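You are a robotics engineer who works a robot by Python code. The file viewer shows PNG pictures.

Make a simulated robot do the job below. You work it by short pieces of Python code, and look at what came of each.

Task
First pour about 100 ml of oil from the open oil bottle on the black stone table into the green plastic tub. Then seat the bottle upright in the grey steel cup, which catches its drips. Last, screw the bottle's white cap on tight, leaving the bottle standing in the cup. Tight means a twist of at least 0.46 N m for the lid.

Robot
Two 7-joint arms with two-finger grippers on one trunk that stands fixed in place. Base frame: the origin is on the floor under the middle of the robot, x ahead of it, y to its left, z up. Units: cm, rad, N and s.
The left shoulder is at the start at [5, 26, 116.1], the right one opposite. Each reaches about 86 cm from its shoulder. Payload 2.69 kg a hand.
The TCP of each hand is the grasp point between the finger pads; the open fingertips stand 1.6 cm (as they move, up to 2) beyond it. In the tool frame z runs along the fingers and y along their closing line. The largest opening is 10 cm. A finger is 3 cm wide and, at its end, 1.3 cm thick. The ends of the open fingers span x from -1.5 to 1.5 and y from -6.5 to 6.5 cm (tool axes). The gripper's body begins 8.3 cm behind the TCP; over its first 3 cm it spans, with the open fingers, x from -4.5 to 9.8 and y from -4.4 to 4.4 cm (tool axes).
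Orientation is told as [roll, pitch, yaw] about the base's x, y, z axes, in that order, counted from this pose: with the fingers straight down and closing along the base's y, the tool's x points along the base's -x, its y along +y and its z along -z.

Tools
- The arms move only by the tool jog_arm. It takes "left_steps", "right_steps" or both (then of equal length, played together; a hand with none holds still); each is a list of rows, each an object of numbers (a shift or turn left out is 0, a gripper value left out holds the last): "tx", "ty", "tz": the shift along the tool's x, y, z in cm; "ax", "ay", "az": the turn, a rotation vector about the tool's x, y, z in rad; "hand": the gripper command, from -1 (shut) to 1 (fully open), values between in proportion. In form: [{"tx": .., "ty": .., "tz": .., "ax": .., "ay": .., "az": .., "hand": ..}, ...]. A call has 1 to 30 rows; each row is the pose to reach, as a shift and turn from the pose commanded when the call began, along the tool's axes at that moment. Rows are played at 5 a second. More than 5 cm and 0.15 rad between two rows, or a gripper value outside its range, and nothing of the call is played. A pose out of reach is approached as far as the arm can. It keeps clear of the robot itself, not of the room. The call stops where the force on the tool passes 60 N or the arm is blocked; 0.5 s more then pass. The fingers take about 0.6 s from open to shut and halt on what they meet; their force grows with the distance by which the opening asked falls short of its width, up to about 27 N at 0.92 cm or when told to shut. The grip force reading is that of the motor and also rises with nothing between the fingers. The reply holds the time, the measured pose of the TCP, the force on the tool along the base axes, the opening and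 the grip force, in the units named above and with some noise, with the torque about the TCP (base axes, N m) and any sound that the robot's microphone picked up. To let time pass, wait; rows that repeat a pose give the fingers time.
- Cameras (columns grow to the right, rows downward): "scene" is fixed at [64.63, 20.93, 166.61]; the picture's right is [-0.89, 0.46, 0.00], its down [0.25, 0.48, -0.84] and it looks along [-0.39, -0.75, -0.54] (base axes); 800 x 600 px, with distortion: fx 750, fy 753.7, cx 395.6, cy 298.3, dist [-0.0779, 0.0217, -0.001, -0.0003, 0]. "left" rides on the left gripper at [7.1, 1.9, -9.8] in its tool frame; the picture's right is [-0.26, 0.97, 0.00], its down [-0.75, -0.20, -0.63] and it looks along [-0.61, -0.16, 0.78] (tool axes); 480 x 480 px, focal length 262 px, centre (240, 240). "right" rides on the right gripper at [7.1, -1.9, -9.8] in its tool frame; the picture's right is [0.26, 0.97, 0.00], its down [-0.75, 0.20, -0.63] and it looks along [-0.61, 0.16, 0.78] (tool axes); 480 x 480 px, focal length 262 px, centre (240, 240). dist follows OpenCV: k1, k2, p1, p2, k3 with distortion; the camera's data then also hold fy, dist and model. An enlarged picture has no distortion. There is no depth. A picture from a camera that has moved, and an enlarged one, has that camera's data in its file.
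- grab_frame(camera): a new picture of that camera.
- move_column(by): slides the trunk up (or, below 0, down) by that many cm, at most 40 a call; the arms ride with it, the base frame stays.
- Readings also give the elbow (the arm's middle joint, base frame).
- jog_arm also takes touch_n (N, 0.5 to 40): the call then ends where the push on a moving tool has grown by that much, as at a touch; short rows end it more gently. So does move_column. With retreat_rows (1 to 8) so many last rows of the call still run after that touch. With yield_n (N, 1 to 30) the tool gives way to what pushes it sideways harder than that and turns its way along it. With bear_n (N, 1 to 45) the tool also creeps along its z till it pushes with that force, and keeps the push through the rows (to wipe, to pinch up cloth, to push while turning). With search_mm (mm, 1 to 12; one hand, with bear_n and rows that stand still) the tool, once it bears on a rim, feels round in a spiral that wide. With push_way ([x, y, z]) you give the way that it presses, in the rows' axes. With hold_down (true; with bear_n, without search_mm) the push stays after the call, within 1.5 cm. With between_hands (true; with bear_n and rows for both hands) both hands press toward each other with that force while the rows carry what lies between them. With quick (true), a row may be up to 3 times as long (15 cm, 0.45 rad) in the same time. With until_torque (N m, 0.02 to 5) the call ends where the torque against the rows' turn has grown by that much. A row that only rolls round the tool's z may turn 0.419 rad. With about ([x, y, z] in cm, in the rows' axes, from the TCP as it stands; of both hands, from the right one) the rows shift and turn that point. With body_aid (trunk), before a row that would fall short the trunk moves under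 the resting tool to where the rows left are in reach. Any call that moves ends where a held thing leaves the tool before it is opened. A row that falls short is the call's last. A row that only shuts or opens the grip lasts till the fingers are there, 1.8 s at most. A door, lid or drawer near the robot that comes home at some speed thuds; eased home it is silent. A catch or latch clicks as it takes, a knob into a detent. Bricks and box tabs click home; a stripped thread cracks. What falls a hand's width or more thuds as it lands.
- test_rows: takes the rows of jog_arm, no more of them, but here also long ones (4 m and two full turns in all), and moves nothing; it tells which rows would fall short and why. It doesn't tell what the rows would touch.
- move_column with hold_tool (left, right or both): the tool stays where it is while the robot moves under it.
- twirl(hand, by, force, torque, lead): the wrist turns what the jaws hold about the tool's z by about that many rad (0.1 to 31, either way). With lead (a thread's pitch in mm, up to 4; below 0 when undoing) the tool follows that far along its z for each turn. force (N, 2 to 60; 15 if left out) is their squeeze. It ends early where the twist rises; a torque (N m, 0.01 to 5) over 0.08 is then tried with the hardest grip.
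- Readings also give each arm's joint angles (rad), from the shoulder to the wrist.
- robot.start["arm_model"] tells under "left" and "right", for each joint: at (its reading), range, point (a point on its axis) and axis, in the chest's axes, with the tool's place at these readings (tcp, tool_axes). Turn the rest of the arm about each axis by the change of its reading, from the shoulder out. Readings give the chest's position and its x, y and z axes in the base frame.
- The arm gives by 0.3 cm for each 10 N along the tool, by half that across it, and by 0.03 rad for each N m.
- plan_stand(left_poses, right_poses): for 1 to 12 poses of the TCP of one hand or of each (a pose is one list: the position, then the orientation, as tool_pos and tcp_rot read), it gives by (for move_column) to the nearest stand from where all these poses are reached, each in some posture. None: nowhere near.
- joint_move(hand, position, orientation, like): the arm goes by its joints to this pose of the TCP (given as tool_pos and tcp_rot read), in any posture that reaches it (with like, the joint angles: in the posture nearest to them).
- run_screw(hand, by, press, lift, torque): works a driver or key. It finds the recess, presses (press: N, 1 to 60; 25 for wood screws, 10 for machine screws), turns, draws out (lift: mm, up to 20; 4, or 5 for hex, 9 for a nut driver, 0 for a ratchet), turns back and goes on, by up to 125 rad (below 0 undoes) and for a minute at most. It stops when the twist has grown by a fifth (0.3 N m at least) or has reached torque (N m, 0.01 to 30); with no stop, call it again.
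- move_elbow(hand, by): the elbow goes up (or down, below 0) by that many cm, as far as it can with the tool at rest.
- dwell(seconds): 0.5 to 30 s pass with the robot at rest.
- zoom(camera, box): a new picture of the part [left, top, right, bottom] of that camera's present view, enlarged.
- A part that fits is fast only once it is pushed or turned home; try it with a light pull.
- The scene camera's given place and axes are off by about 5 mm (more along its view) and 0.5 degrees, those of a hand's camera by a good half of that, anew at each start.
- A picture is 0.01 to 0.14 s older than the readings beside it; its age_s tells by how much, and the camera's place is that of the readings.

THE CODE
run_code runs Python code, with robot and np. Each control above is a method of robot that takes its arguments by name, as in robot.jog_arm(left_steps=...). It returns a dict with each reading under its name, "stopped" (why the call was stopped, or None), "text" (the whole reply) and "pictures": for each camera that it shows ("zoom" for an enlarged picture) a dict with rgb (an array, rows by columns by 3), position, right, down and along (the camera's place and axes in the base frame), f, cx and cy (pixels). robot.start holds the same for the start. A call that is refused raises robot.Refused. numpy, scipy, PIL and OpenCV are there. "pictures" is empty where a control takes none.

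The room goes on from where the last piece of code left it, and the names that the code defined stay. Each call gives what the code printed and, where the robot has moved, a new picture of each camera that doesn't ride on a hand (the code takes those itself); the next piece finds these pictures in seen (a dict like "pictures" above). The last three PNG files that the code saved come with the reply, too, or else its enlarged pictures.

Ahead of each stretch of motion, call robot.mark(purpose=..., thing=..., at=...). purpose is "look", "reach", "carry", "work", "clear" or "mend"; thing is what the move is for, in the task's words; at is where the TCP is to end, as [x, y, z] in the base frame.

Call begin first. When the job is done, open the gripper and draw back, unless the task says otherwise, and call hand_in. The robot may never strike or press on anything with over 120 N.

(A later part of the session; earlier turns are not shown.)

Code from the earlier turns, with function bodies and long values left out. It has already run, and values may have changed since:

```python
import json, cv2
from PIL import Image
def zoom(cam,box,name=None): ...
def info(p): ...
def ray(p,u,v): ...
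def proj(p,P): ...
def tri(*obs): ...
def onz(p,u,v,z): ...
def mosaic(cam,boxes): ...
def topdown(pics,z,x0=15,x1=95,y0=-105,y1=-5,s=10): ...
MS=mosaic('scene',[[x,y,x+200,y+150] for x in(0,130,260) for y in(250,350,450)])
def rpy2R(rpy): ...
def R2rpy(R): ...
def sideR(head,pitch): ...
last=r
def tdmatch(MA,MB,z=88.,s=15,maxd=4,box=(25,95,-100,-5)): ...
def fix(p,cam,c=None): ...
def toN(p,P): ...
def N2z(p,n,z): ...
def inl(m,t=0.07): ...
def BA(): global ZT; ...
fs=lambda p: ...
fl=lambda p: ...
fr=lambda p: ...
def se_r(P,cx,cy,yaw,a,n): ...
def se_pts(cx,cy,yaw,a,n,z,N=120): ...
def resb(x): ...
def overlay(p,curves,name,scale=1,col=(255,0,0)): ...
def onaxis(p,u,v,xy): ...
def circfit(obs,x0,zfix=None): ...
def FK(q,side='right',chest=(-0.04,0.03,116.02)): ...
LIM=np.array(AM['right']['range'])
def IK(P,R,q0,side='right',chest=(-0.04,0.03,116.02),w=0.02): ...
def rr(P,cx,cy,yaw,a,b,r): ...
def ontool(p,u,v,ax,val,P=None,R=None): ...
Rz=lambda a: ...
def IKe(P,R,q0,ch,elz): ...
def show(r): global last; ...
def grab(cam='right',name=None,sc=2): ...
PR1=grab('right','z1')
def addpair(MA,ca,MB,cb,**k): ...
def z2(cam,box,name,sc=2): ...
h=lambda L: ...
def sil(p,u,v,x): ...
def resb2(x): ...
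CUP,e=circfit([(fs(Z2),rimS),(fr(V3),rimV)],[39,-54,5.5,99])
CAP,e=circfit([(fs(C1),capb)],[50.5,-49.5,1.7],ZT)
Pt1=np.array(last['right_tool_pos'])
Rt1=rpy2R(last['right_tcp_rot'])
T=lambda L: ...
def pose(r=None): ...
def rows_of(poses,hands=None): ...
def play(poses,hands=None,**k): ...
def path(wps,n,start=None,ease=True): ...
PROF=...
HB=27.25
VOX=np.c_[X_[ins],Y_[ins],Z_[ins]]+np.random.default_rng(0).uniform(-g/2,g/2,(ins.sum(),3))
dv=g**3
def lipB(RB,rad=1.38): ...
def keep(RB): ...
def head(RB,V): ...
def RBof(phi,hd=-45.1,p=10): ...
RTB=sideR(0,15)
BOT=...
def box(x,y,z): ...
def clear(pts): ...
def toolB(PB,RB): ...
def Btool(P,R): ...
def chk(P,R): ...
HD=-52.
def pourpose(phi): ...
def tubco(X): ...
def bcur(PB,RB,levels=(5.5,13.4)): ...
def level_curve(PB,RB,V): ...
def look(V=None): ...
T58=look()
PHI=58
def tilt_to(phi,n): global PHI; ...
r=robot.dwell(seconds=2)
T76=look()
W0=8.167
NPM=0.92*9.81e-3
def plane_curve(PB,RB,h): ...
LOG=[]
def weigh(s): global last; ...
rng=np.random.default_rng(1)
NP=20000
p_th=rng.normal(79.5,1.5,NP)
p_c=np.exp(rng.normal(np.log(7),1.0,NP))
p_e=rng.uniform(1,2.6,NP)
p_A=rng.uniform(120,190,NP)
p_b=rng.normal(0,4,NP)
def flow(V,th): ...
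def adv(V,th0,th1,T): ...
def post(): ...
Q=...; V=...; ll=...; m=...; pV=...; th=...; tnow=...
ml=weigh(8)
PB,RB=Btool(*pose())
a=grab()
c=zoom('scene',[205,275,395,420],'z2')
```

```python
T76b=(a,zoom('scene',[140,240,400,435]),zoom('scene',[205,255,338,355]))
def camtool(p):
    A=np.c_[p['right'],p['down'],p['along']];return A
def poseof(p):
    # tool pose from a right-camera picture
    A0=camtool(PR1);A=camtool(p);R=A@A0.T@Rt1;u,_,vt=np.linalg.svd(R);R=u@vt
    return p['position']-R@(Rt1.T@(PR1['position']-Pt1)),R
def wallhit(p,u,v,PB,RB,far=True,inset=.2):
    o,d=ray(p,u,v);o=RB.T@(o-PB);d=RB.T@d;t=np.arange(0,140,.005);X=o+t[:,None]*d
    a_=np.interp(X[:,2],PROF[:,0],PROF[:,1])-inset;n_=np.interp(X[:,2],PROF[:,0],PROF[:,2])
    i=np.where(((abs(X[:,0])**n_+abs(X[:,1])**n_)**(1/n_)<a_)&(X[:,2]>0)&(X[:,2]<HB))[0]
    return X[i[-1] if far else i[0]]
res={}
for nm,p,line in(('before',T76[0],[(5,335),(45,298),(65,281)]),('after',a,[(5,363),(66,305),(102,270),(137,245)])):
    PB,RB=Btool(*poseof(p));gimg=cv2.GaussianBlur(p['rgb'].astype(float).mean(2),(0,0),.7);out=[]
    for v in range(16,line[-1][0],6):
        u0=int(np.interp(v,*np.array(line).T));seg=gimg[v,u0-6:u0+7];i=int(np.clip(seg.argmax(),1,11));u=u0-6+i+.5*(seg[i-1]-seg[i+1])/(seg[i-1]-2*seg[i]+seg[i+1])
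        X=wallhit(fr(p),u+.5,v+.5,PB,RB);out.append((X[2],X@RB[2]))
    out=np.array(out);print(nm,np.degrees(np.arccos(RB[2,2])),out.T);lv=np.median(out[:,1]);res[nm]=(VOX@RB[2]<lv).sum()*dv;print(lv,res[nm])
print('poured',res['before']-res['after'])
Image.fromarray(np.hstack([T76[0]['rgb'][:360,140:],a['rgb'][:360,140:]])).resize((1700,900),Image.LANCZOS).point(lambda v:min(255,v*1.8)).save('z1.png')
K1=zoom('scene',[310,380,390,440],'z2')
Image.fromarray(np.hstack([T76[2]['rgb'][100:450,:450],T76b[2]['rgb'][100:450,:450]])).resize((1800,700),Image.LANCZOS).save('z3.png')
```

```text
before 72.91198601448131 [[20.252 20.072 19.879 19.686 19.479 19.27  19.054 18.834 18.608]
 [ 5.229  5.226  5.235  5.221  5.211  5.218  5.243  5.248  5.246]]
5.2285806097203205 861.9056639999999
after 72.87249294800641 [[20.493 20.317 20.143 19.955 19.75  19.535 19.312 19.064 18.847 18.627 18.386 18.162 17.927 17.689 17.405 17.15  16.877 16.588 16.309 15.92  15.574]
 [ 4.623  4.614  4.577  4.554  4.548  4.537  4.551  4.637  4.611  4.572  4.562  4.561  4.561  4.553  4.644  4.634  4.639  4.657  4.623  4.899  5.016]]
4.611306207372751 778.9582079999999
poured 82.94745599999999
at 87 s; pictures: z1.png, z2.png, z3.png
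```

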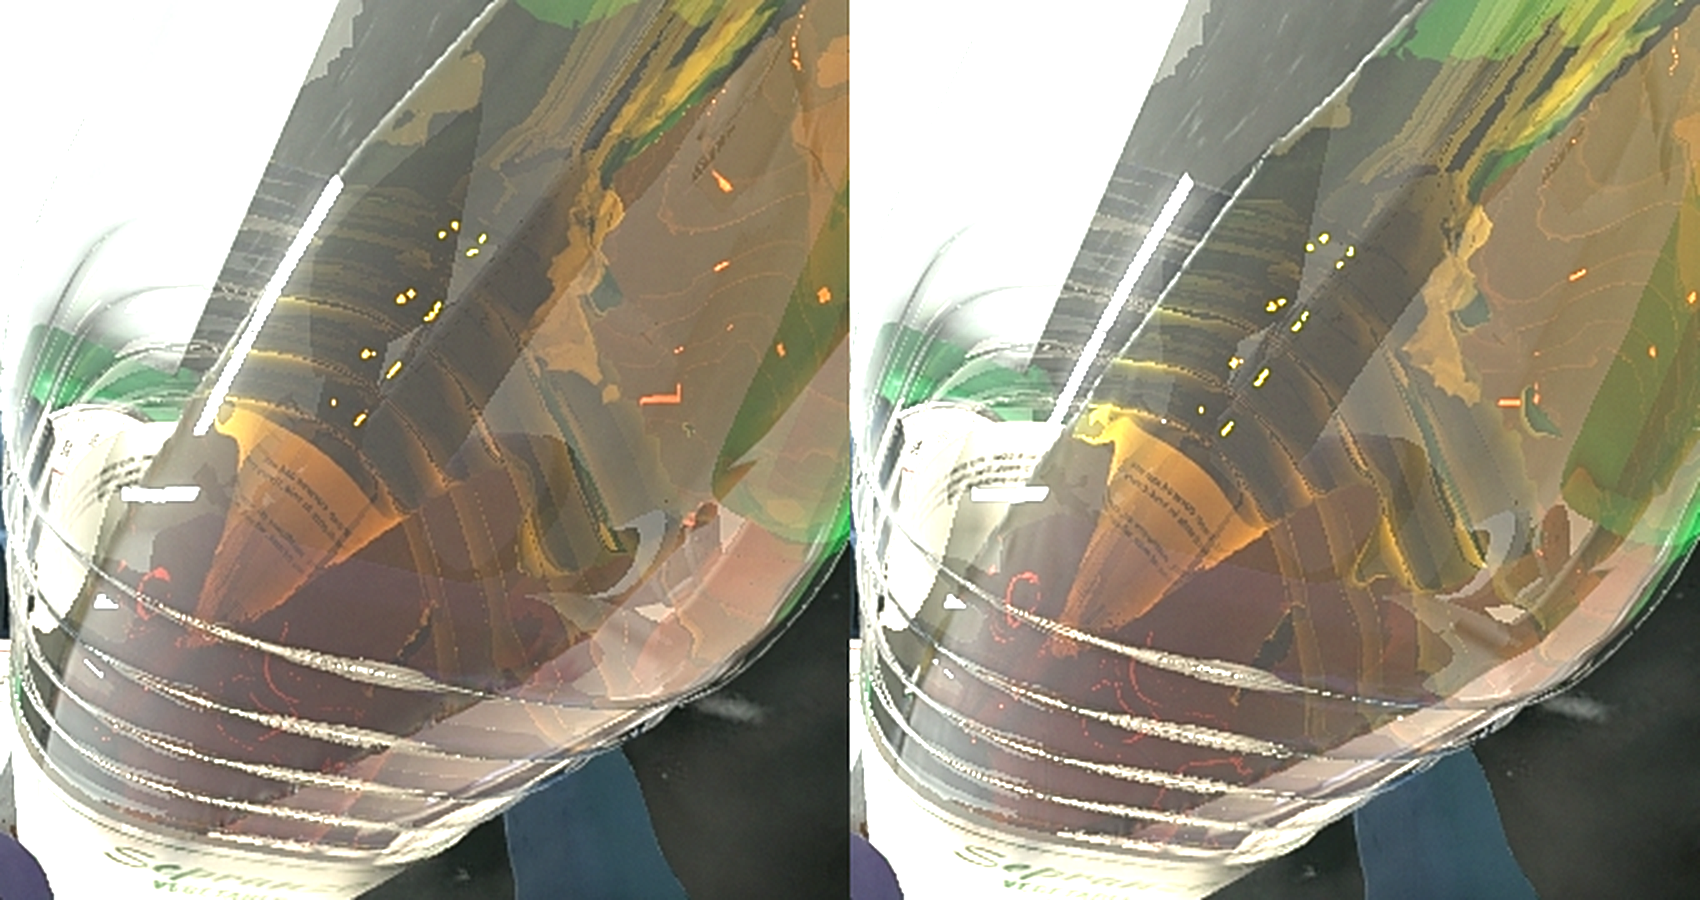

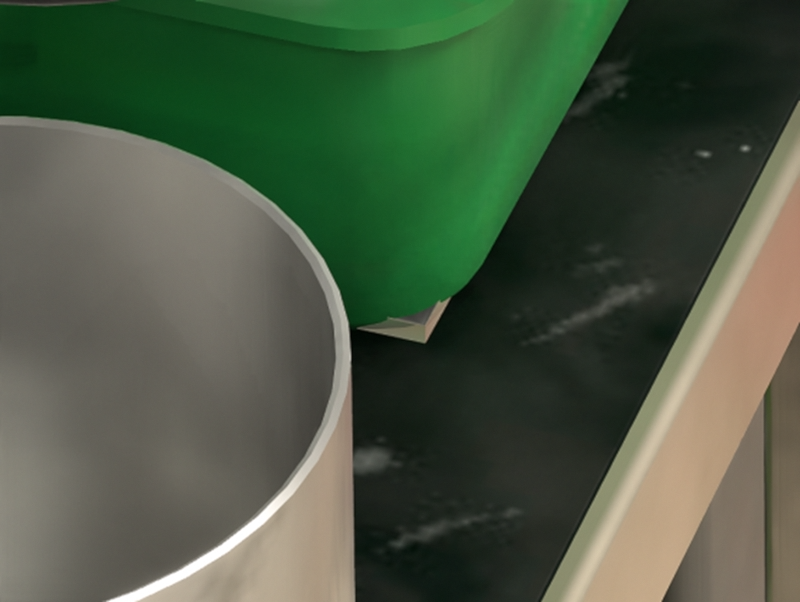

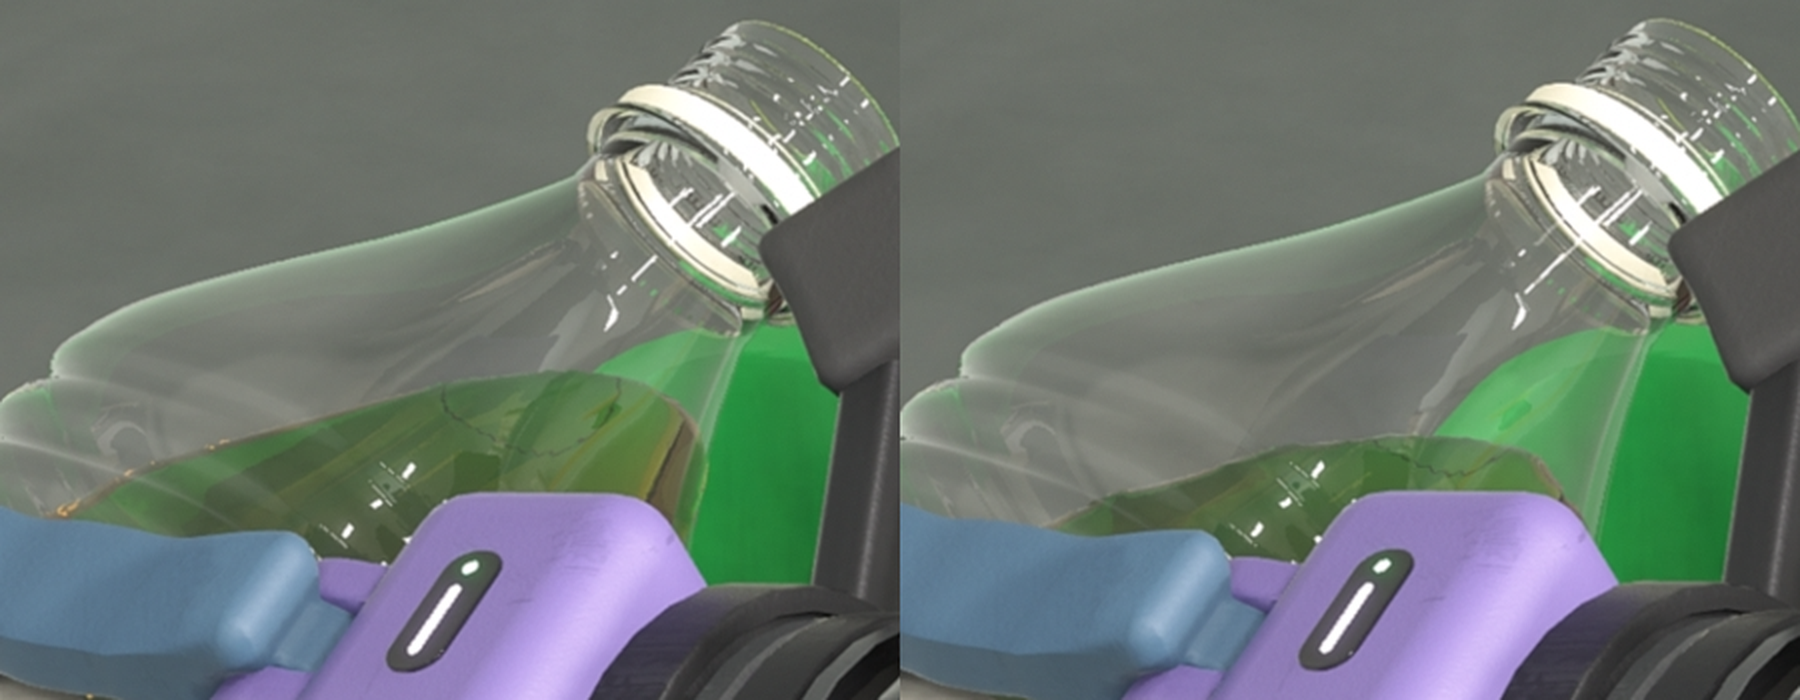

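```python
VS=VOX[::7];dvs=dv*len(VOX)/len(VS)
ZS=np.linspace(18.4,20.3,20)
RINGS=[se_pts(0,0,0,np.interp(z,PROF[:,0],PROF[:,1])-.2,np.interp(z,PROF[:,0],PROF[:,2]),z,361) for z in ZS]
RINGS=[np.vstack([c[285:360],c[:66]]) for c in RINGS]
from scipy.ndimage import map_coordinates
def vlevel(p,lo=700,hi=930,dbg=False):
    PB,RB=Btool(*poseof(p));up=RB[2];hs=np.sort(VS@up);lvs=np.arange(hs[int(lo/dvs)],hs[int(hi/dvs)],.005)
    gi=p['rgb'][:,:,2].astype(float);rid=np.clip(cv2.GaussianBlur(gi,(0,0),.7)-cv2.medianBlur(p['rgb'][:,:,2].copy(),7),-30,30)
    pts=[]
    for c in RINGS:
        hh=c@up;o=np.argsort(hh);pts.append(np.c_[[np.interp(lvs,hh[o],c[o,j]) for j in range(3)]].T)
    pts=np.array(pts);uv=proj(fr(p),pts.reshape(-1,3)@RB.T+PB)-.5
    sc=map_coordinates(rid,uv[:,::-1].T,order=1).reshape(len(RINGS),-1).mean(0);i=sc.argmax();lv=lvs[i]
    return np.degrees(np.arccos(up[2])),np.searchsorted(hs,lv)*dvs,lv-lipB(RB)@up,sc[i]
print(np.array(vlevel(T58[0])));print(np.array(vlevel(T76[0])))
for l in LOG: print(l[0],round(l[3]),np.array(vlevel(l[4])))
Image.fromarray(np.vstack([np.hstack([l[4]['rgb'][:200,200:400] for l in LOG[i:i+5]]) for i in(0,5)])).resize((2000,800),Image.LANCZOS).point(lambda v:min(255,v*1.8)).save('z1.png')
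```

```text
[ 55.806 904.778  -4.46    6.798]
[ 72.912 862.116  -1.456  25.933]
52.1 2 [ 77.662 852.85   -0.375  22.521]
56.2 1 [ 78.846 855.124  -0.055  24.307]
58.4 -5 [ 79.581 853.54    0.124  17.309]
61.5 20 [ 80.629 829.094   0.251  21.496]
64.4 36 [ 80.896 810.877   0.216  24.11 ]
67.8 63 [ 81.581 792.842   0.293  12.001]
70.1 75 [ 81.582 782.113   0.233  19.769]
72.5 91 [ 81.585 773.174   0.184  12.729]
74.8 104 [ 81.583 766.799   0.149  14.251]
76.3 78 [ 81.585 763.509   0.129  21.112]
86.7 84 [ 72.872 772.339  -2.142  20.344]
at 87 s; pictures: z1.png
```

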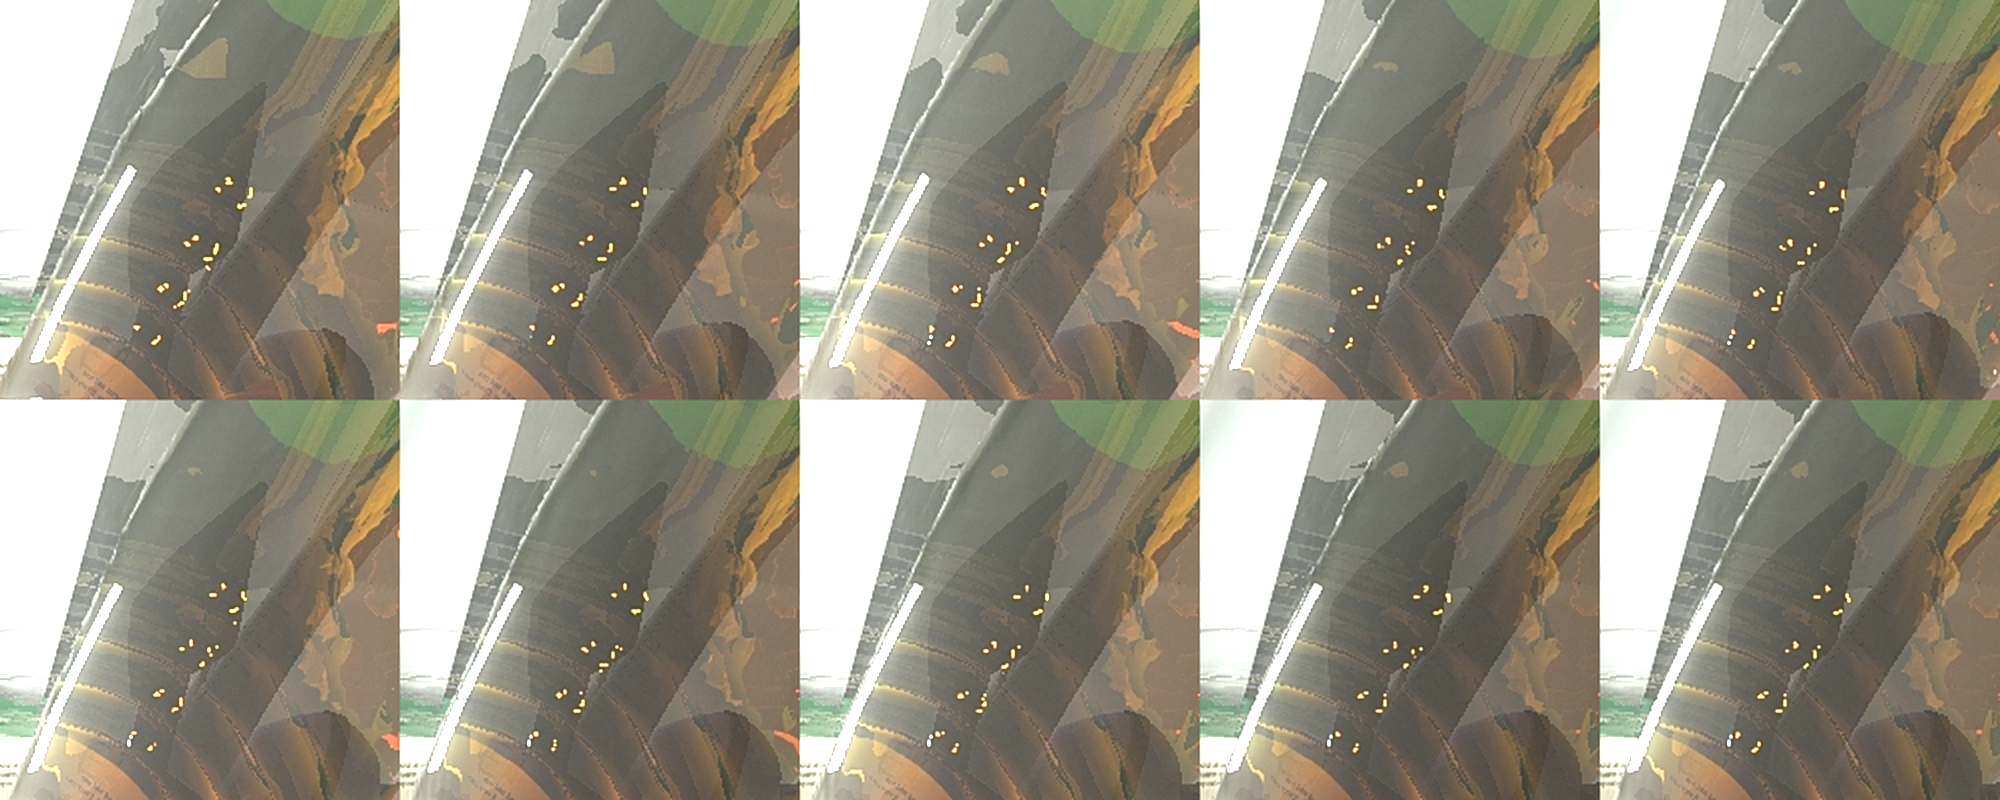

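```python
ml=weigh(15)
print(onz(fs(K1),425,342,ZT+.3),tubco(onz(fs(K1),425,342,ZT+.3)),tubco(onz(fs(c),96,463,ZT+.3)))
X=onz(fs(K1),425,342,ZT+.3);print(onaxis(fs(K1),425,324,X[:2]))
print(PHI,[np.round(np.degrees(np.arccos(RBof(f,HD,15)[2,2])),2) for f in(85.4,86,86.4)])
```

```text
weigh t 101.7 tilt 72.86 out ml 88 []
[ 29.094 -61.255  90.504] [-10.914   7.555  90.504] [10.956  7.54  90.504]
[ 29.084 -61.251  90.869]
76 [np.float64(81.85), np.float64(82.41), np.float64(82.79)]
at 102 s; pictures: scene
```

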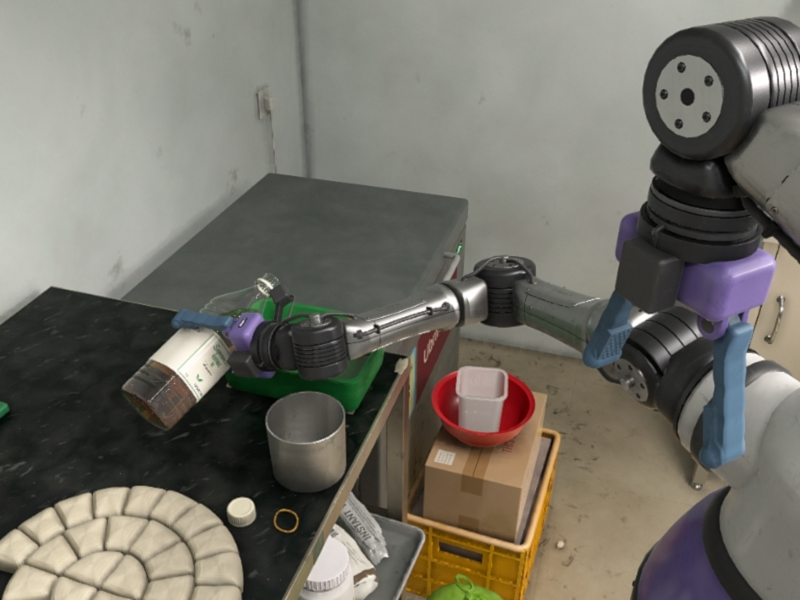

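```python
tilt_to(85.9,6);t0=last['clock']
for it in range(12):
    r=robot.dwell(seconds=.5);last=r;p=grab();tl,V,hd,sc=vlevel(p,720,800);Q=max(0,19*hd-.4)
    print(r['clock'],round(tl,2),round(V,1),round(hd,3),round(sc),round(Q,1))
    if V-Q*1.1<=749 or r['clock']-t0>7: break
tilt_to(76,4)
ml=weigh(4);print(np.array(vlevel(LOG[-1][4])))
```

```text
t 103.2 stop None pos [48.67, -70.11, 104.22] rot [-1.308, 0.066, 0.684] F [1.1, 0.2, -7.0] None T [-0.17, 0.12, 0.01] w 8.56 25.1 q [-0.208, 1.236, 0.288, 1.826, 0.066, -1.121, -0.368] elb [4.48, -57.29, 105.72] chest 115.97
["right joints allow a turn about the tool's z of: [6.283, -2.967]"]
104.0 82.29 749.1 0.237 25 4.1
t 105.9 stop None pos [48.79, -70.13, 104.43] rot [-1.297, 0.237, 0.729] F [-0.5, 1.0, -6.7] None T [-0.19, 0.19, -0.01] w 8.56 25.2 q [-0.257, 1.302, 0.288, 1.826, 0.091, -1.127, -0.475] elb [4.84, -57.94, 107.6] chest 115.97
["right joints allow a turn about the tool's z of: [6.283, -2.793]"]
  weigh t 110.3 tilt 72.96 out ml 94 []
[ 72.976 758.949  -2.211  28.474]
at 110 s; pictures: scene
```

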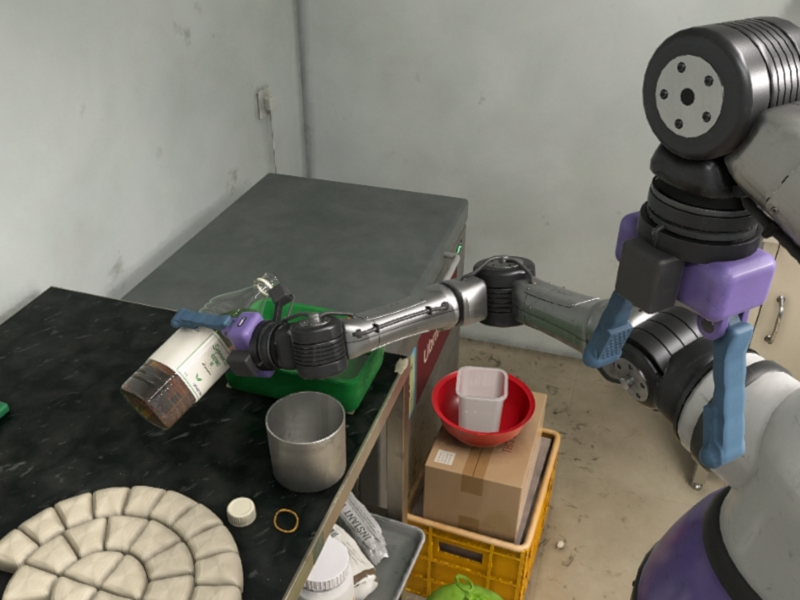

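```python
CC=np.array([39.245,-53.9])
def seatpose(zb,hd,xy=None):
    return toolB(np.r_[CC if xy is None else xy,zb],Rz(np.radians(hd)))
for hd in(-25,-35,-45,-55,-65):
    o=seatpose(102,hd);s_=seatpose(90.5,hd)
    t=robot.test_rows(right_steps=rows_of([o,s_,(s_[0]-3*s_[1][:,2],s_[1]),(s_[0]-5*s_[1][:,2],s_[1]),(s_[0]-8*s_[1][:,2],s_[1])]))['text'];print(hd,t)
hd=-45
mid=(np.array([49.5,-67.5,112.]),RBof(30,-49,15)@RTB)
mid2=(np.array([45.5,-61.5,115.2]),RBof(8,-46,15)@RTB)
pl=path([mid,mid2,seatpose(101.8,hd)],24)
for P,R in pl[::2]+pl[-1:]:
    PB,RB=Btool(P,R);print(P,'tilt',np.degrees(np.arccos(min(1,RB[2,2]))).round(1),'lip',tubco(PB+RB@lipB(RB)),*chk(P,R))
```

```text
-25 right hand would fall short: row 4, 5 (row 4: joint 4 at its end (1 is at the shoulder); short by 0.9 cm and 0.0 rad; the last pose is in reach with the trunk moved by 10.0 cm; with body_aid the robot looks for a place from which the rows are in reach)
-35 right hand would fall short: row 4, 5 (row 4: joint 4 at its end (1 is at the shoulder); short by 2.1 cm and 0.0 rad; the last pose is in reach with the trunk moved by 10.0 cm; with body_aid the robot looks for a place from which the rows are in reach)
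-45 right hand would fall short: row 4, 5 (row 4: joint 4 at its end (1 is at the shoulder); short by 1.9 cm and 0.0 rad; the last pose is in reach with the trunk moved by 10.0 cm; with body_aid the robot looks for a place from which the rows are in reach)
-55 right hand would fall short: row 4, 5 (row 4: joint 4 at its end (1 is at the shoulder); short by 0.4 cm and 0.0 rad; the last pose is in reach with the trunk moved by 10.0 cm; with body_aid the robot looks for a place from which the rows are in reach)
-65 every row is in reach
[ 48.805 -70.142 104.683] tilt 71.3 lip [  3.455   2.085 108.157] bottle(tub,cup,table) [4.7 8.4 6.8] hand [3.3 3.2 8. ]
[ 49.014 -70.077 105.644] tilt 66.0 lip [  3.962   2.502 110.392] bottle(tub,cup,table) [5.9 8.7 6.8] hand [3.8 4.1 9. ]
[ 49.232 -69.856 106.953] tilt 58.8 lip [  4.534   3.325 113.396] bottle(tub,cup,table) [7.4 8.9 7. ] hand [ 5.   5.3 10.5]
[ 49.396 -69.406 108.467] tilt 50.2 lip [  5.009   4.656 116.785] bottle(tub,cup,table) [8.8 8.8 7.4] hand [ 6.6  6.8 12.3]
[ 49.48  -68.703 110.052] tilt 40.9 lip [  5.276   6.505 120.189] bottle(tub,cup,table) [9.8 8.2 7.9] hand [ 8.1  8.4 14.4]
[ 49.5   -67.785 111.59 ] tilt 31.5 lip [  5.304   8.781 123.309] bottle(tub,cup,table) [10.3  7.2  8.7] hand [ 9.9  9.5 16.5]
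[ 49.028 -66.383 113.139] tilt 22.3 lip [  4.558  11.283 126.125] bottle(tub,cup,table) [10.1  5.5  9.9] hand [12.  10.8 18.8]
[ 47.356 -64.014 114.6  ] tilt 13.8 lip [  2.119  13.657 128.466] bottle(tub,cup,table) [ 9.4  3.4 11.3] hand [14.2 12.2 21. ]
[ 45.494 -61.491 115.2  ] tilt 7.7 lip [ -0.777  15.536 129.509] bottle(tub,cup,table) [ 9.   2.6 12. ] hand [15.4 12.9 22.2]
[ 43.762 -59.121 115.14 ] tilt 3.9 lip [ -3.589  16.897 129.649] bottle(tub,cup,table) [ 8.7  2.6 12.1] hand [15.8 13.  22.5]
[ 42.11  -56.958 114.897] tilt 1.5 lip [ -6.231  17.851 129.501] bottle(tub,cup,table) [ 8.5  2.4 12. ] hand [15.8 12.8 22.4]
[ 40.852 -55.338 114.547] tilt 0.3 lip [ -8.228  18.405 129.19 ] bottle(tub,cup,table) [ 8.3  2.2 11.7] hand [15.7 12.6 22. ]
[ 40.447 -54.819 114.4  ] tilt 0.0 lip [ -8.936  19.934 129.05 ] bottle(tub,cup,table) [ 8.3  2.  11.6] hand [15.6 12.6 21.9]
at 110 s; pictures: scene
```

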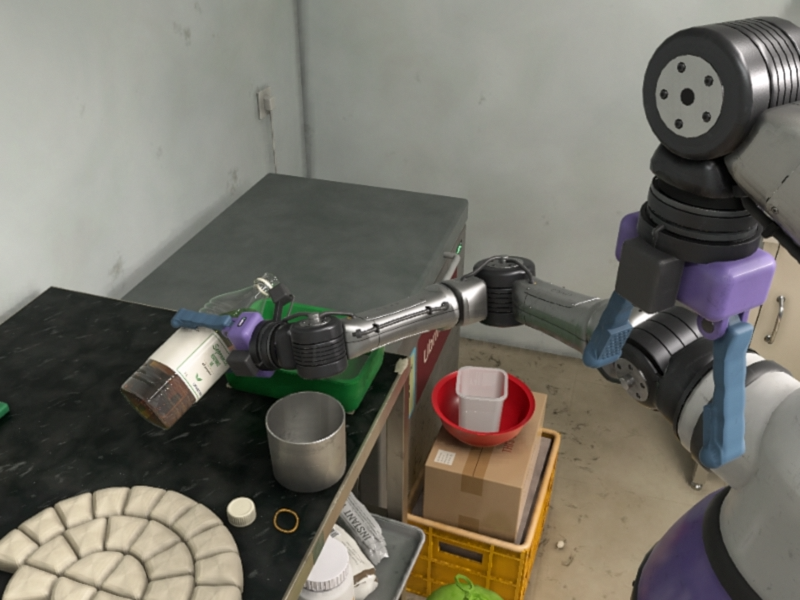

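```python
hd=-65
mid=(np.array([49.3,-68,112.]),RBof(30,-56,15)@RTB)
mid2=(np.array([45.2,-62,115.2]),RBof(8,-61,15)@RTB)
pl=path([mid,mid2,seatpose(101.5,hd)],24)
cl=np.array([np.r_[chk(P,R)[1],chk(P,R)[3]] for P,R in pl]);print(cl.min(0))
t=robot.test_rows(right_steps=rows_of(pl))['text'];print(t)
if t.startswith('every') and cl.min()>1.5:
    robot.mark(purpose='carry',thing='oil bottle',at=seatpose(90.5,hd)[0].tolist())
    r=play(pl)
    PB,RB=Btool(*pose());print(PB,RB[:,2])
    cupc=[se_pts(*CUP[:2],0,CUP[2],2,CUP[3])]
    a=grab();overlay(fr(a),bcur(PB,RB,(5.5,13.4,15.4))[:3]+cupc,'z1',2)
    G4=zoom('scene',[200,215,420,460]);overlay(fs(G4),bcur(PB,RB,(5.5,13.4,15.4))+cupc,'z2')
    G5=zoom('scene',[240,350,373,450]);overlay(fs(G5),bcur(PB,RB,(5.5,))+cupc,'z3')
```

```text
[4.7 1.7 6.8 3.3 3.2 8. ]
every row is in reach
t 115.6 stop None pos [40.17, -55.29, 114.19] rot [-0.009, 1.304, 1.999] F [-0.4, 0.0, -7.3] None T [-0.06, -0.07, 0.0] w 8.54 24.8 q [-0.291, 1.681, 0.379, 2.334, 0.422, -1.918, -1.457] elb [7.95, -58.72, 119.63] chest 115.97
["right joints allow a turn about the tool's z of: [4.538, -2.269]"]
[ 39.355 -53.946 101.597] [-0.    -0.006  1.   ]
at 116 s; pictures: scene, z1.png, z2.png, z3.png
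```

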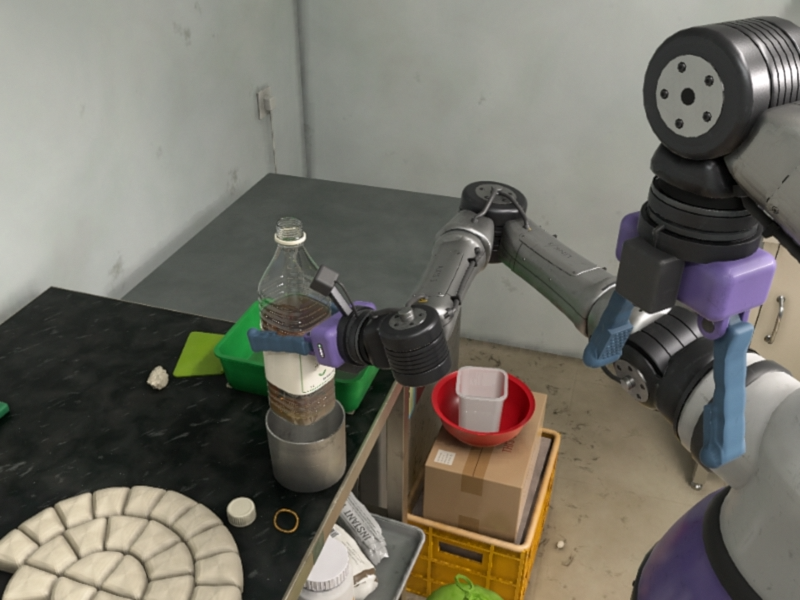

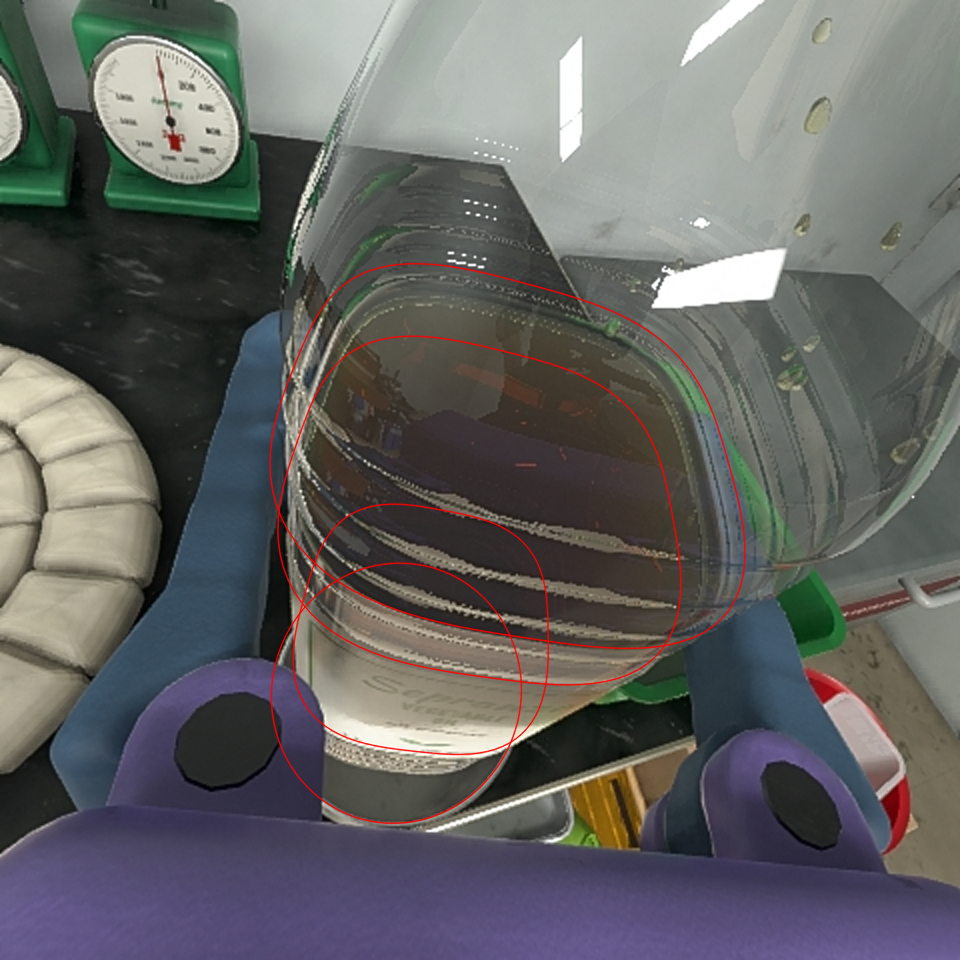

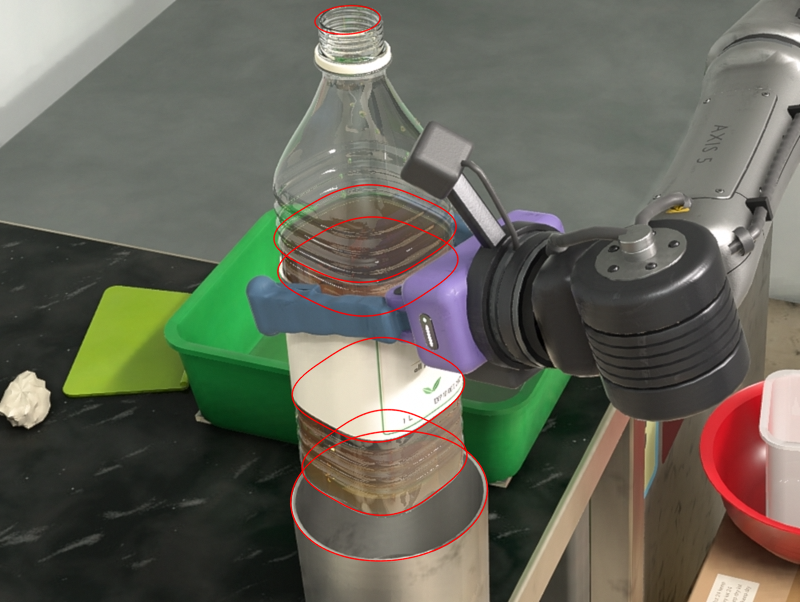

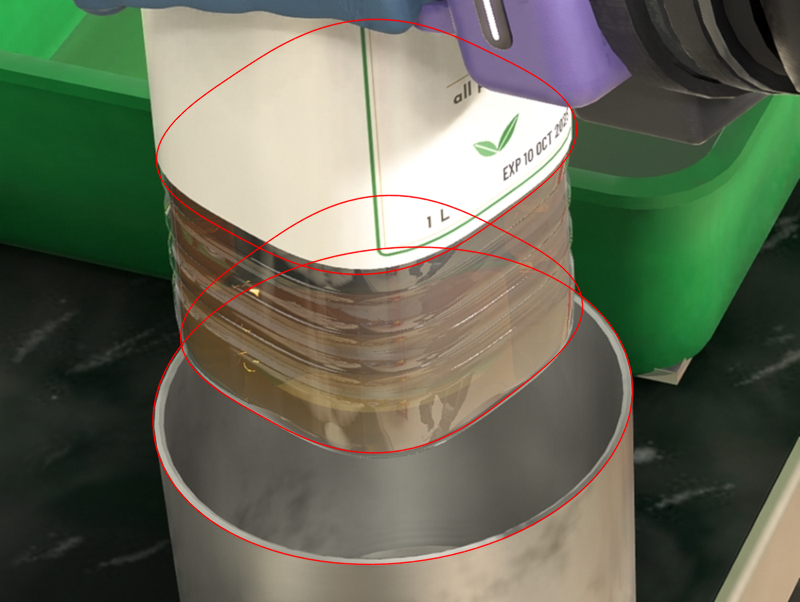

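```python
xy=CC+[-.12,-.03]
r=play([seatpose(z,hd,xy) for z in(101,100,99,97,95,93,91.6,91.2,90.9,90.7,90.5,90.3,90.1,89.9)],touch_n=4.5)
PB,RB=Btool(*pose());print(PB,RB[:,2])
r=robot.dwell(seconds=.5);show(r)
PB,RB=Btool(*pose())
G4=zoom('scene',[200,280,420,500]);overlay(fs(G4),bcur(PB,RB,(13.4,15.4))[:3]+cupc,'z2')
a=grab('right','z1')
```

```text
t 121.2 stop stopped in row 13 (right hand): the force on the tool changed by as much as was asked; the commanded pose now lies on the row's line, as far along as the tool got pos [39.91, -55.09, 103.18] rot [-0.014, 1.304, 1.991] F [-0.7, 1.2, -3.7] None T [-0.01, -0.01, 0.0] w 8.54 24.4 q [-0.637, 1.758, 0.284, 2.314, 0.278, -1.845, -1.086] elb [10.75, -58.09, 120.22] chest 116.14
["right joints allow a turn about the tool's z of: [4.189, -2.618]", "stopped in row 13 (right hand): the force on the tool changed by as much as was asked; the commanded pose now lies on the row's line, as far along as the tool got"]
[ 39.114 -53.737  90.587] [-0.001 -0.006  1.   ]
t 121.8 stop None pos [39.92, -55.09, 103.18] rot [-0.012, 1.303, 1.994] F [0.7, 0.7, -4.1] [0.85, 0.38, -4.04] T [-0.04, -0.03, 0.0] w 8.54 24.8 q [-0.637, 1.759, 0.284, 2.314, 0.278, -1.847, -1.086] elb [10.75, -58.09, 120.22] chest 116.14
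at 122 s; pictures: scene, z2.png, z1.png
```

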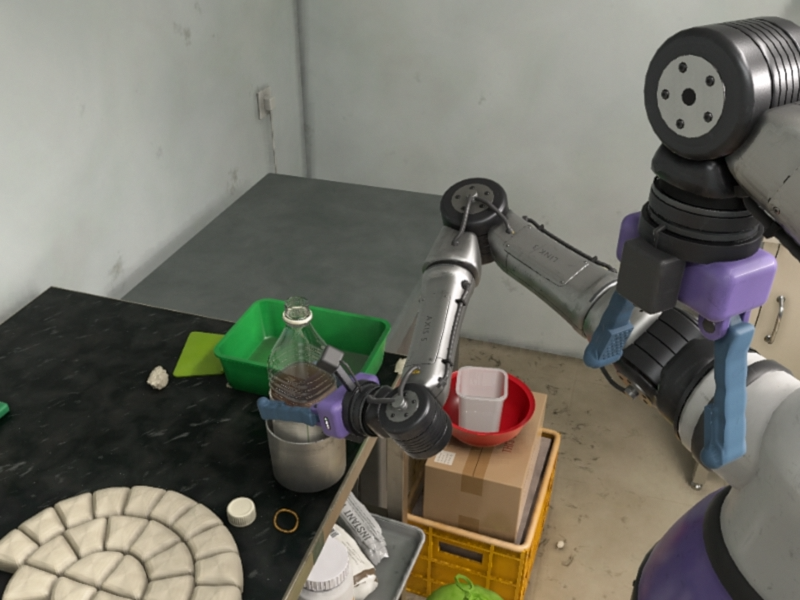

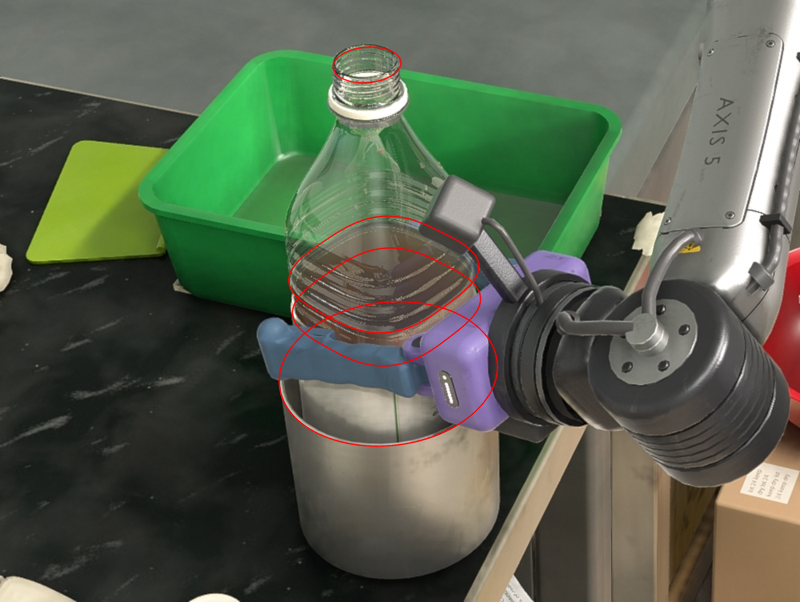

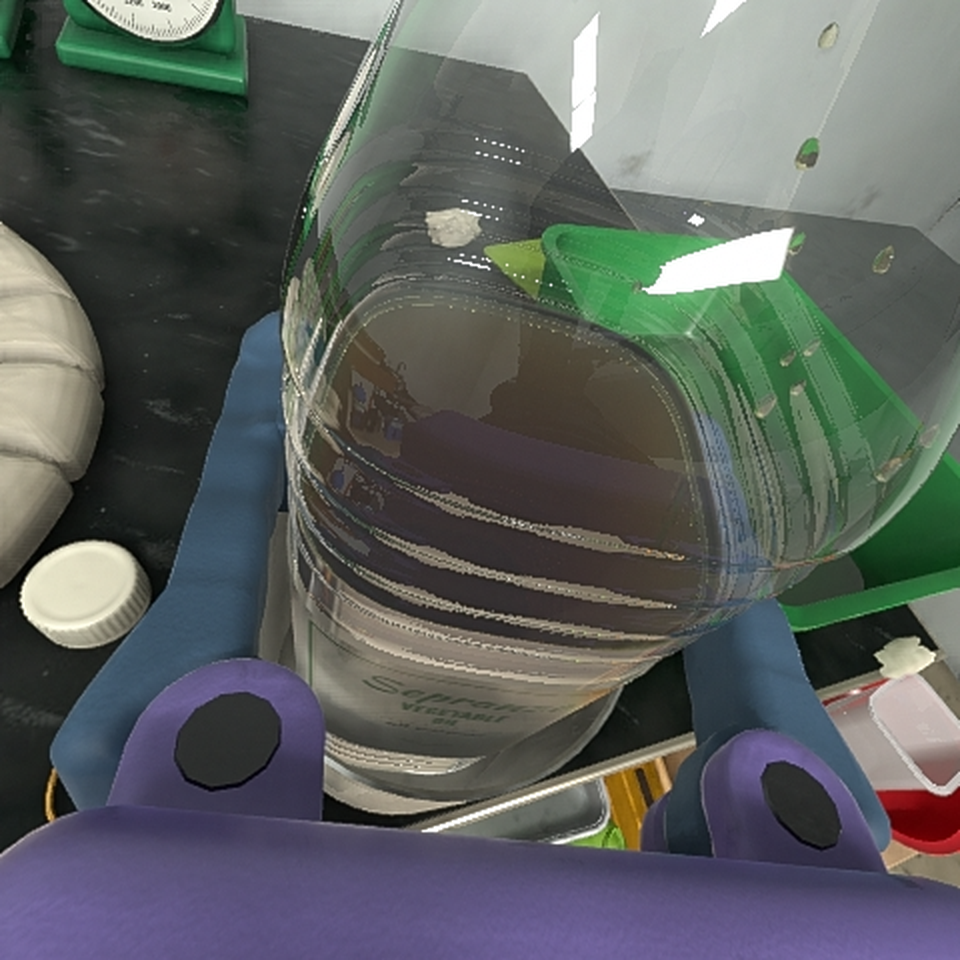

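```python
C2=z2('right',[0,255,84,339],'z1')
BW=BOT@Rz(np.radians(-65)).T+np.r_[39.15,-53.8,90.55]
def segd(X,a,b):
    t=np.clip((X-a)@(b-a)/((b-a)@(b-a)),0,1);return np.linalg.norm(X-a-t[:,None]*(b-a),axis=1).min()
PC=np.r_[CAP[:2],92.35]
for dz in(0,10):
    ch=(-.04,.03,116.02+dz);sols=[]
    for i in range(70):
        q,e=IK(PC,sideR(-10,90),rng.uniform(LIM[:,0],LIM[:,1]),chest=ch)
        if e<.05:
            pts=FK(q,'right',ch)[2];d=segd(BW,pts[4],pts[5])
            if pts[3][2]>108: sols.append(np.r_[pts[3],d,q])
    sols=np.array(sols);print(dz);print(sols[np.argsort(sols[:,1])].round(2))
im=topdown([fs(p) for p in MS],ZT,38,62,-62,-38,30).copy()
for rad in(1.85,3,4,5): cv2.circle(im,(int((-38-CAP[1])*30),int((62-CAP[0])*30)),int(rad*30),(255,0,0),1)
Image.fromarray(im).save('z2.png')
```

```text
0
[[ 19.23 -55.66 113.22   0.11   1.35   1.17  -1.36   1.44  -1.66   1.56   0.43]
 [ 19.6  -55.56 117.75   0.09   1.73   1.17  -1.89   1.43   1.66  -1.41  -2.72]
 [ 19.24 -55.34 110.84   0.22   1.16   1.15  -1.1    1.43   1.39  -1.64  -2.73]
 [ 19.82 -55.32 119.29   0.11   1.85   1.15  -2.06   1.44  -1.42   1.36   0.42]
 [ 19.24 -55.25 110.37   0.23   1.13   1.14  -1.05   1.44  -1.77   1.66   0.41]
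 [ 19.27 -55.11 109.77   0.27   1.09   1.13  -0.99   1.44  -1.79   1.68   0.41]
 [ 20.22 -54.83 121.27   0.04   1.98   1.11  -2.26   1.44  -1.34   1.29   0.41]
 [ 20.29 -54.73 121.59   0.07  -1.14   2.04   0.86   1.44  -1.33   1.28   0.4 ]
 [ 20.29 -54.73 121.59   0.07  -1.14   2.04   0.86   1.44  -1.33   1.28   0.4 ]
 [ 20.3  -54.72 121.6    0.07  -1.14   2.04   0.86   1.43   1.81  -1.28  -2.74]
 [ 20.72 -54.12 123.23   0.21  -1.05   2.08   0.71   1.43   1.88  -1.22  -2.76]
 [ 21.18 -53.43 124.74   0.54   2.15   1.02  -2.56   1.44  -1.18   1.17   0.37]
 [ 21.4  -53.08 125.39   0.82  -0.96   2.15   0.54   1.44  -1.15   1.14   0.35]
 [ 23.21 -50.11 129.33   2.91  -0.85   2.31   0.25   1.44  -0.9    0.99   0.25]
 [ 24.5  -47.87 131.24   4.17  -0.83   2.41   0.11   1.44  -0.73   0.91   0.16]
 [ 24.9  -47.17 131.71   4.52  -0.83   2.44   0.07   1.44  -0.67   0.89   0.13]
 [ 24.99 -47.   131.81   4.6   -0.82   2.45   0.06   1.44  -0.66   0.89   0.12]
 [ 26.47 -44.33 133.15   5.81  -0.83   2.56  -0.07   1.44  -0.45   0.83  -0.  ]
 [ 26.47 -44.33 133.15   5.81  -0.83   2.56  -0.07   1.44  -0.45   0.83  -0.  ]
 [ 26.47 -44.33 133.15   5.81  -0.83   2.56  -0.07   1.44  -0.45   0.83  -0.  ]
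 [ 33.04 -31.53 132.56   8.95   2.15   0.14   2.56   1.44   0.56   0.85  -0.66]
 [ 33.04 -31.53 132.56   8.95   2.15   0.14   2.56   1.44   0.56   0.85  -0.66]
 [ 33.04 -31.53 132.56   8.95   2.15   0.14   2.56   1.44   0.56   0.85  -0.66]
 [ 33.61 -30.35 131.93   8.96   2.13   0.1    2.5    1.44   0.65   0.88  -0.72]
 [ 34.67 -28.08 130.36   8.97   2.07   0.02   2.39   1.43  -2.33  -0.95   2.33]
 [ 35.48 -26.3  128.73   8.96   2.01  -0.04   2.3    1.44   0.95   1.01  -0.88]
 [ 36.9  -22.93 124.     8.97   1.84  -0.15   2.05   1.43  -1.92  -1.19   2.16]
 [ 37.05 -22.54 123.21   8.97   1.82  -0.16   2.01   1.44  -1.88  -1.22   2.15]
 [ 37.35 -21.65 121.05   8.97   1.75  -0.19   1.91   1.44   1.35   1.3   -1.01]
 [ 37.38 -21.56 120.75   8.97   1.74  -0.19   1.89   1.44  -1.78  -1.31   2.13]
 [ 37.56 -20.84 118.03   8.97   1.64  -0.22   1.77   1.44   1.47   1.4   -1.03]
 [ 37.07 -20.74 110.1    8.96   1.38  -0.22   1.4    1.44  -1.37  -1.67   2.13]
 [ 37.08 -20.71 110.23   8.96   1.38  -0.22   1.41   1.44   1.77   1.66  -1.02]
 [ 37.58 -20.64 116.74   8.97   1.6   -0.22   1.71   1.44  -1.62  -1.45   2.11]
 [ 37.2  -20.61 111.04   8.97   1.41  -0.22   1.44   1.44  -1.4   -1.64   2.12]
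 [ 37.26 -20.55 111.53   8.97   1.43  -0.23   1.47   1.44  -1.42  -1.62   2.12]
 [ 37.5  -20.44 114.15   8.97   1.51  -0.23   1.59   1.44  -1.52  -1.53   2.11]
 [ 37.48 -20.43 113.86   8.97   1.51  -0.23   1.58   1.44   1.63   1.54  -1.03]]
10
[[ 20.38 -54.91 121.78   0.03   1.3    1.13  -1.59   1.35  -1.63   1.29   0.41]
 [ 20.17 -54.9  121.02   0.11   1.24   1.13  -1.5    1.35   1.48  -1.32  -2.73]
 [ 19.88 -54.84 119.93   0.06   1.16   1.12  -1.38   1.35  -1.71   1.36   0.41]
 [ 21.03 -54.78 123.82   0.02   1.47   1.12  -1.83   1.35  -1.54   1.22   0.41]
 [ 19.65 -54.73 118.94   0.03   1.09   1.11  -1.27   1.35  -1.75   1.39   0.4 ]
 [ 21.42 -54.62 124.89   0.04   1.55   1.11  -1.95   1.35  -1.49   1.18   0.41]
 [ 21.94 -54.34 126.16   0.57   1.64   1.09  -2.09   1.35   1.71  -1.13  -2.74]
 [ 19.24 -54.33 116.8    0.06   0.94   1.08  -1.05   1.35  -1.84   1.46   0.38]
 [ 19.18 -54.23 116.42   0.01   0.92   1.08  -1.01   1.35  -1.85   1.48   0.38]
 [ 19.16 -54.17 116.21   0.1    0.9    1.07  -0.99   1.35   1.28  -1.48  -2.76]
 [ 19.15 -54.14 116.12   0.13   0.9    1.07  -0.98   1.35   1.28  -1.49  -2.76]
 [ 22.35 -54.07 127.11   1.     1.7    1.07  -2.19   1.35   1.76  -1.1   -2.74]
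 [ 22.46 -53.99 127.35   1.1    1.71   1.06  -2.21   1.35   1.77  -1.09  -2.75]
 [ 22.56 -53.91 127.57   1.2    1.73   1.06  -2.23   1.35   1.78  -1.08  -2.75]
 [ 19.02 -53.86 115.19   0.06   0.84   1.05  -0.89   1.35  -1.9    1.52   0.37]
 [ 19.01 -53.86 115.17   0.06   0.84   1.05  -0.89   1.35  -1.9    1.52   0.37]
 [ 19.   -53.77 114.92   0.14   0.83   1.05  -0.87   1.35   1.23  -1.53  -2.78]
 [ 18.9  -53.45 114.05   0.03   0.78   1.03  -0.79   1.35  -1.95   1.56   0.35]
 [ 23.49 -53.14 129.4    2.08   1.83   1.01  -2.41   1.35   1.88  -1.01  -2.77]
 [ 18.8  -52.76 112.46   0.16   0.71   0.98  -0.66   1.35  -2.02   1.61   0.33]
 [ 18.79 -52.52 111.99   0.05   0.7    0.97  -0.62   1.35  -2.05   1.63   0.32]
 [ 24.38 -52.27 130.95   2.85   1.9    0.96  -2.56   1.35  -1.16   0.95   0.34]
 [ 24.38 -52.27 130.95   2.85   1.9    0.96  -2.56   1.35  -1.16   0.95   0.34]
 [ 24.38 -52.27 130.95   2.85   1.9    0.96  -2.56   1.35  -1.16   0.95   0.34]
 [ 18.8  -51.88 110.84   0.06   0.66   0.93  -0.53   1.35   1.04  -1.67  -2.84]
 [ 18.8  -51.78 110.68   0.07   0.65   0.93  -0.52   1.35  -2.11   1.67   0.3 ]
 [ 18.82 -51.5  110.24   0.13   0.64   0.91  -0.49   1.35   1.01  -1.69  -2.86]
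 [ 18.82 -51.33 109.96   0.1    0.63   0.9   -0.47   1.35  -2.15   1.69   0.28]
 [ 26.39 -49.93 133.74   4.45  -1.14   2.31   0.34   1.35  -0.93   0.82   0.25]
 [ 26.39 -49.93 133.74   4.45  -1.14   2.31   0.34   1.35  -0.93   0.82   0.25]
 [ 26.39 -49.93 133.74   4.45  -1.14   2.31   0.34   1.35  -0.93   0.82   0.25]
 [ 28.49 -47.02 135.82   5.93  -1.1    2.44   0.13   1.35  -0.66   0.72   0.11]
 [ 28.55 -46.93 135.87   5.97  -1.1    2.45   0.13   1.35  -0.65   0.72   0.11]
 [ 30.25 -44.25 136.95   7.06  -1.09   2.56  -0.02   1.35  -0.4    0.66  -0.05]
 [ 30.25 -44.25 136.95   7.06  -1.09   2.56  -0.02   1.35  -0.4    0.66  -0.05]
 [ 36.28 -31.54 135.04   8.97   1.9    0.14   2.56   1.35  -2.36  -0.76   2.36]
 [ 36.28 -31.52 135.04   8.96   1.9    0.14   2.56   1.35   0.78   0.76  -0.78]
 [ 37.36 -27.9  132.3    8.96   1.81   0.02   2.37   1.35   1.06   0.89  -0.91]
 [ 37.91 -23.22 125.76   8.97   1.59  -0.14   2.01   1.35  -1.69  -1.15   2.13]
 [ 37.59 -22.   122.49   8.97   1.48  -0.18   1.85   1.35  -1.54  -1.27   2.12]
 [ 35.33 -21.5  113.73   8.93   1.18  -0.2    1.4    1.35   1.97   1.57  -0.95]
 [ 36.05 -21.26 115.81   8.96   1.25  -0.2    1.51   1.35   1.88   1.5   -0.98]
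 [ 36.54 -21.24 117.44   8.97   1.31  -0.2    1.59   1.35  -1.33  -1.44   2.15]]
at 122 s; pictures: z1.png, z2.png
```

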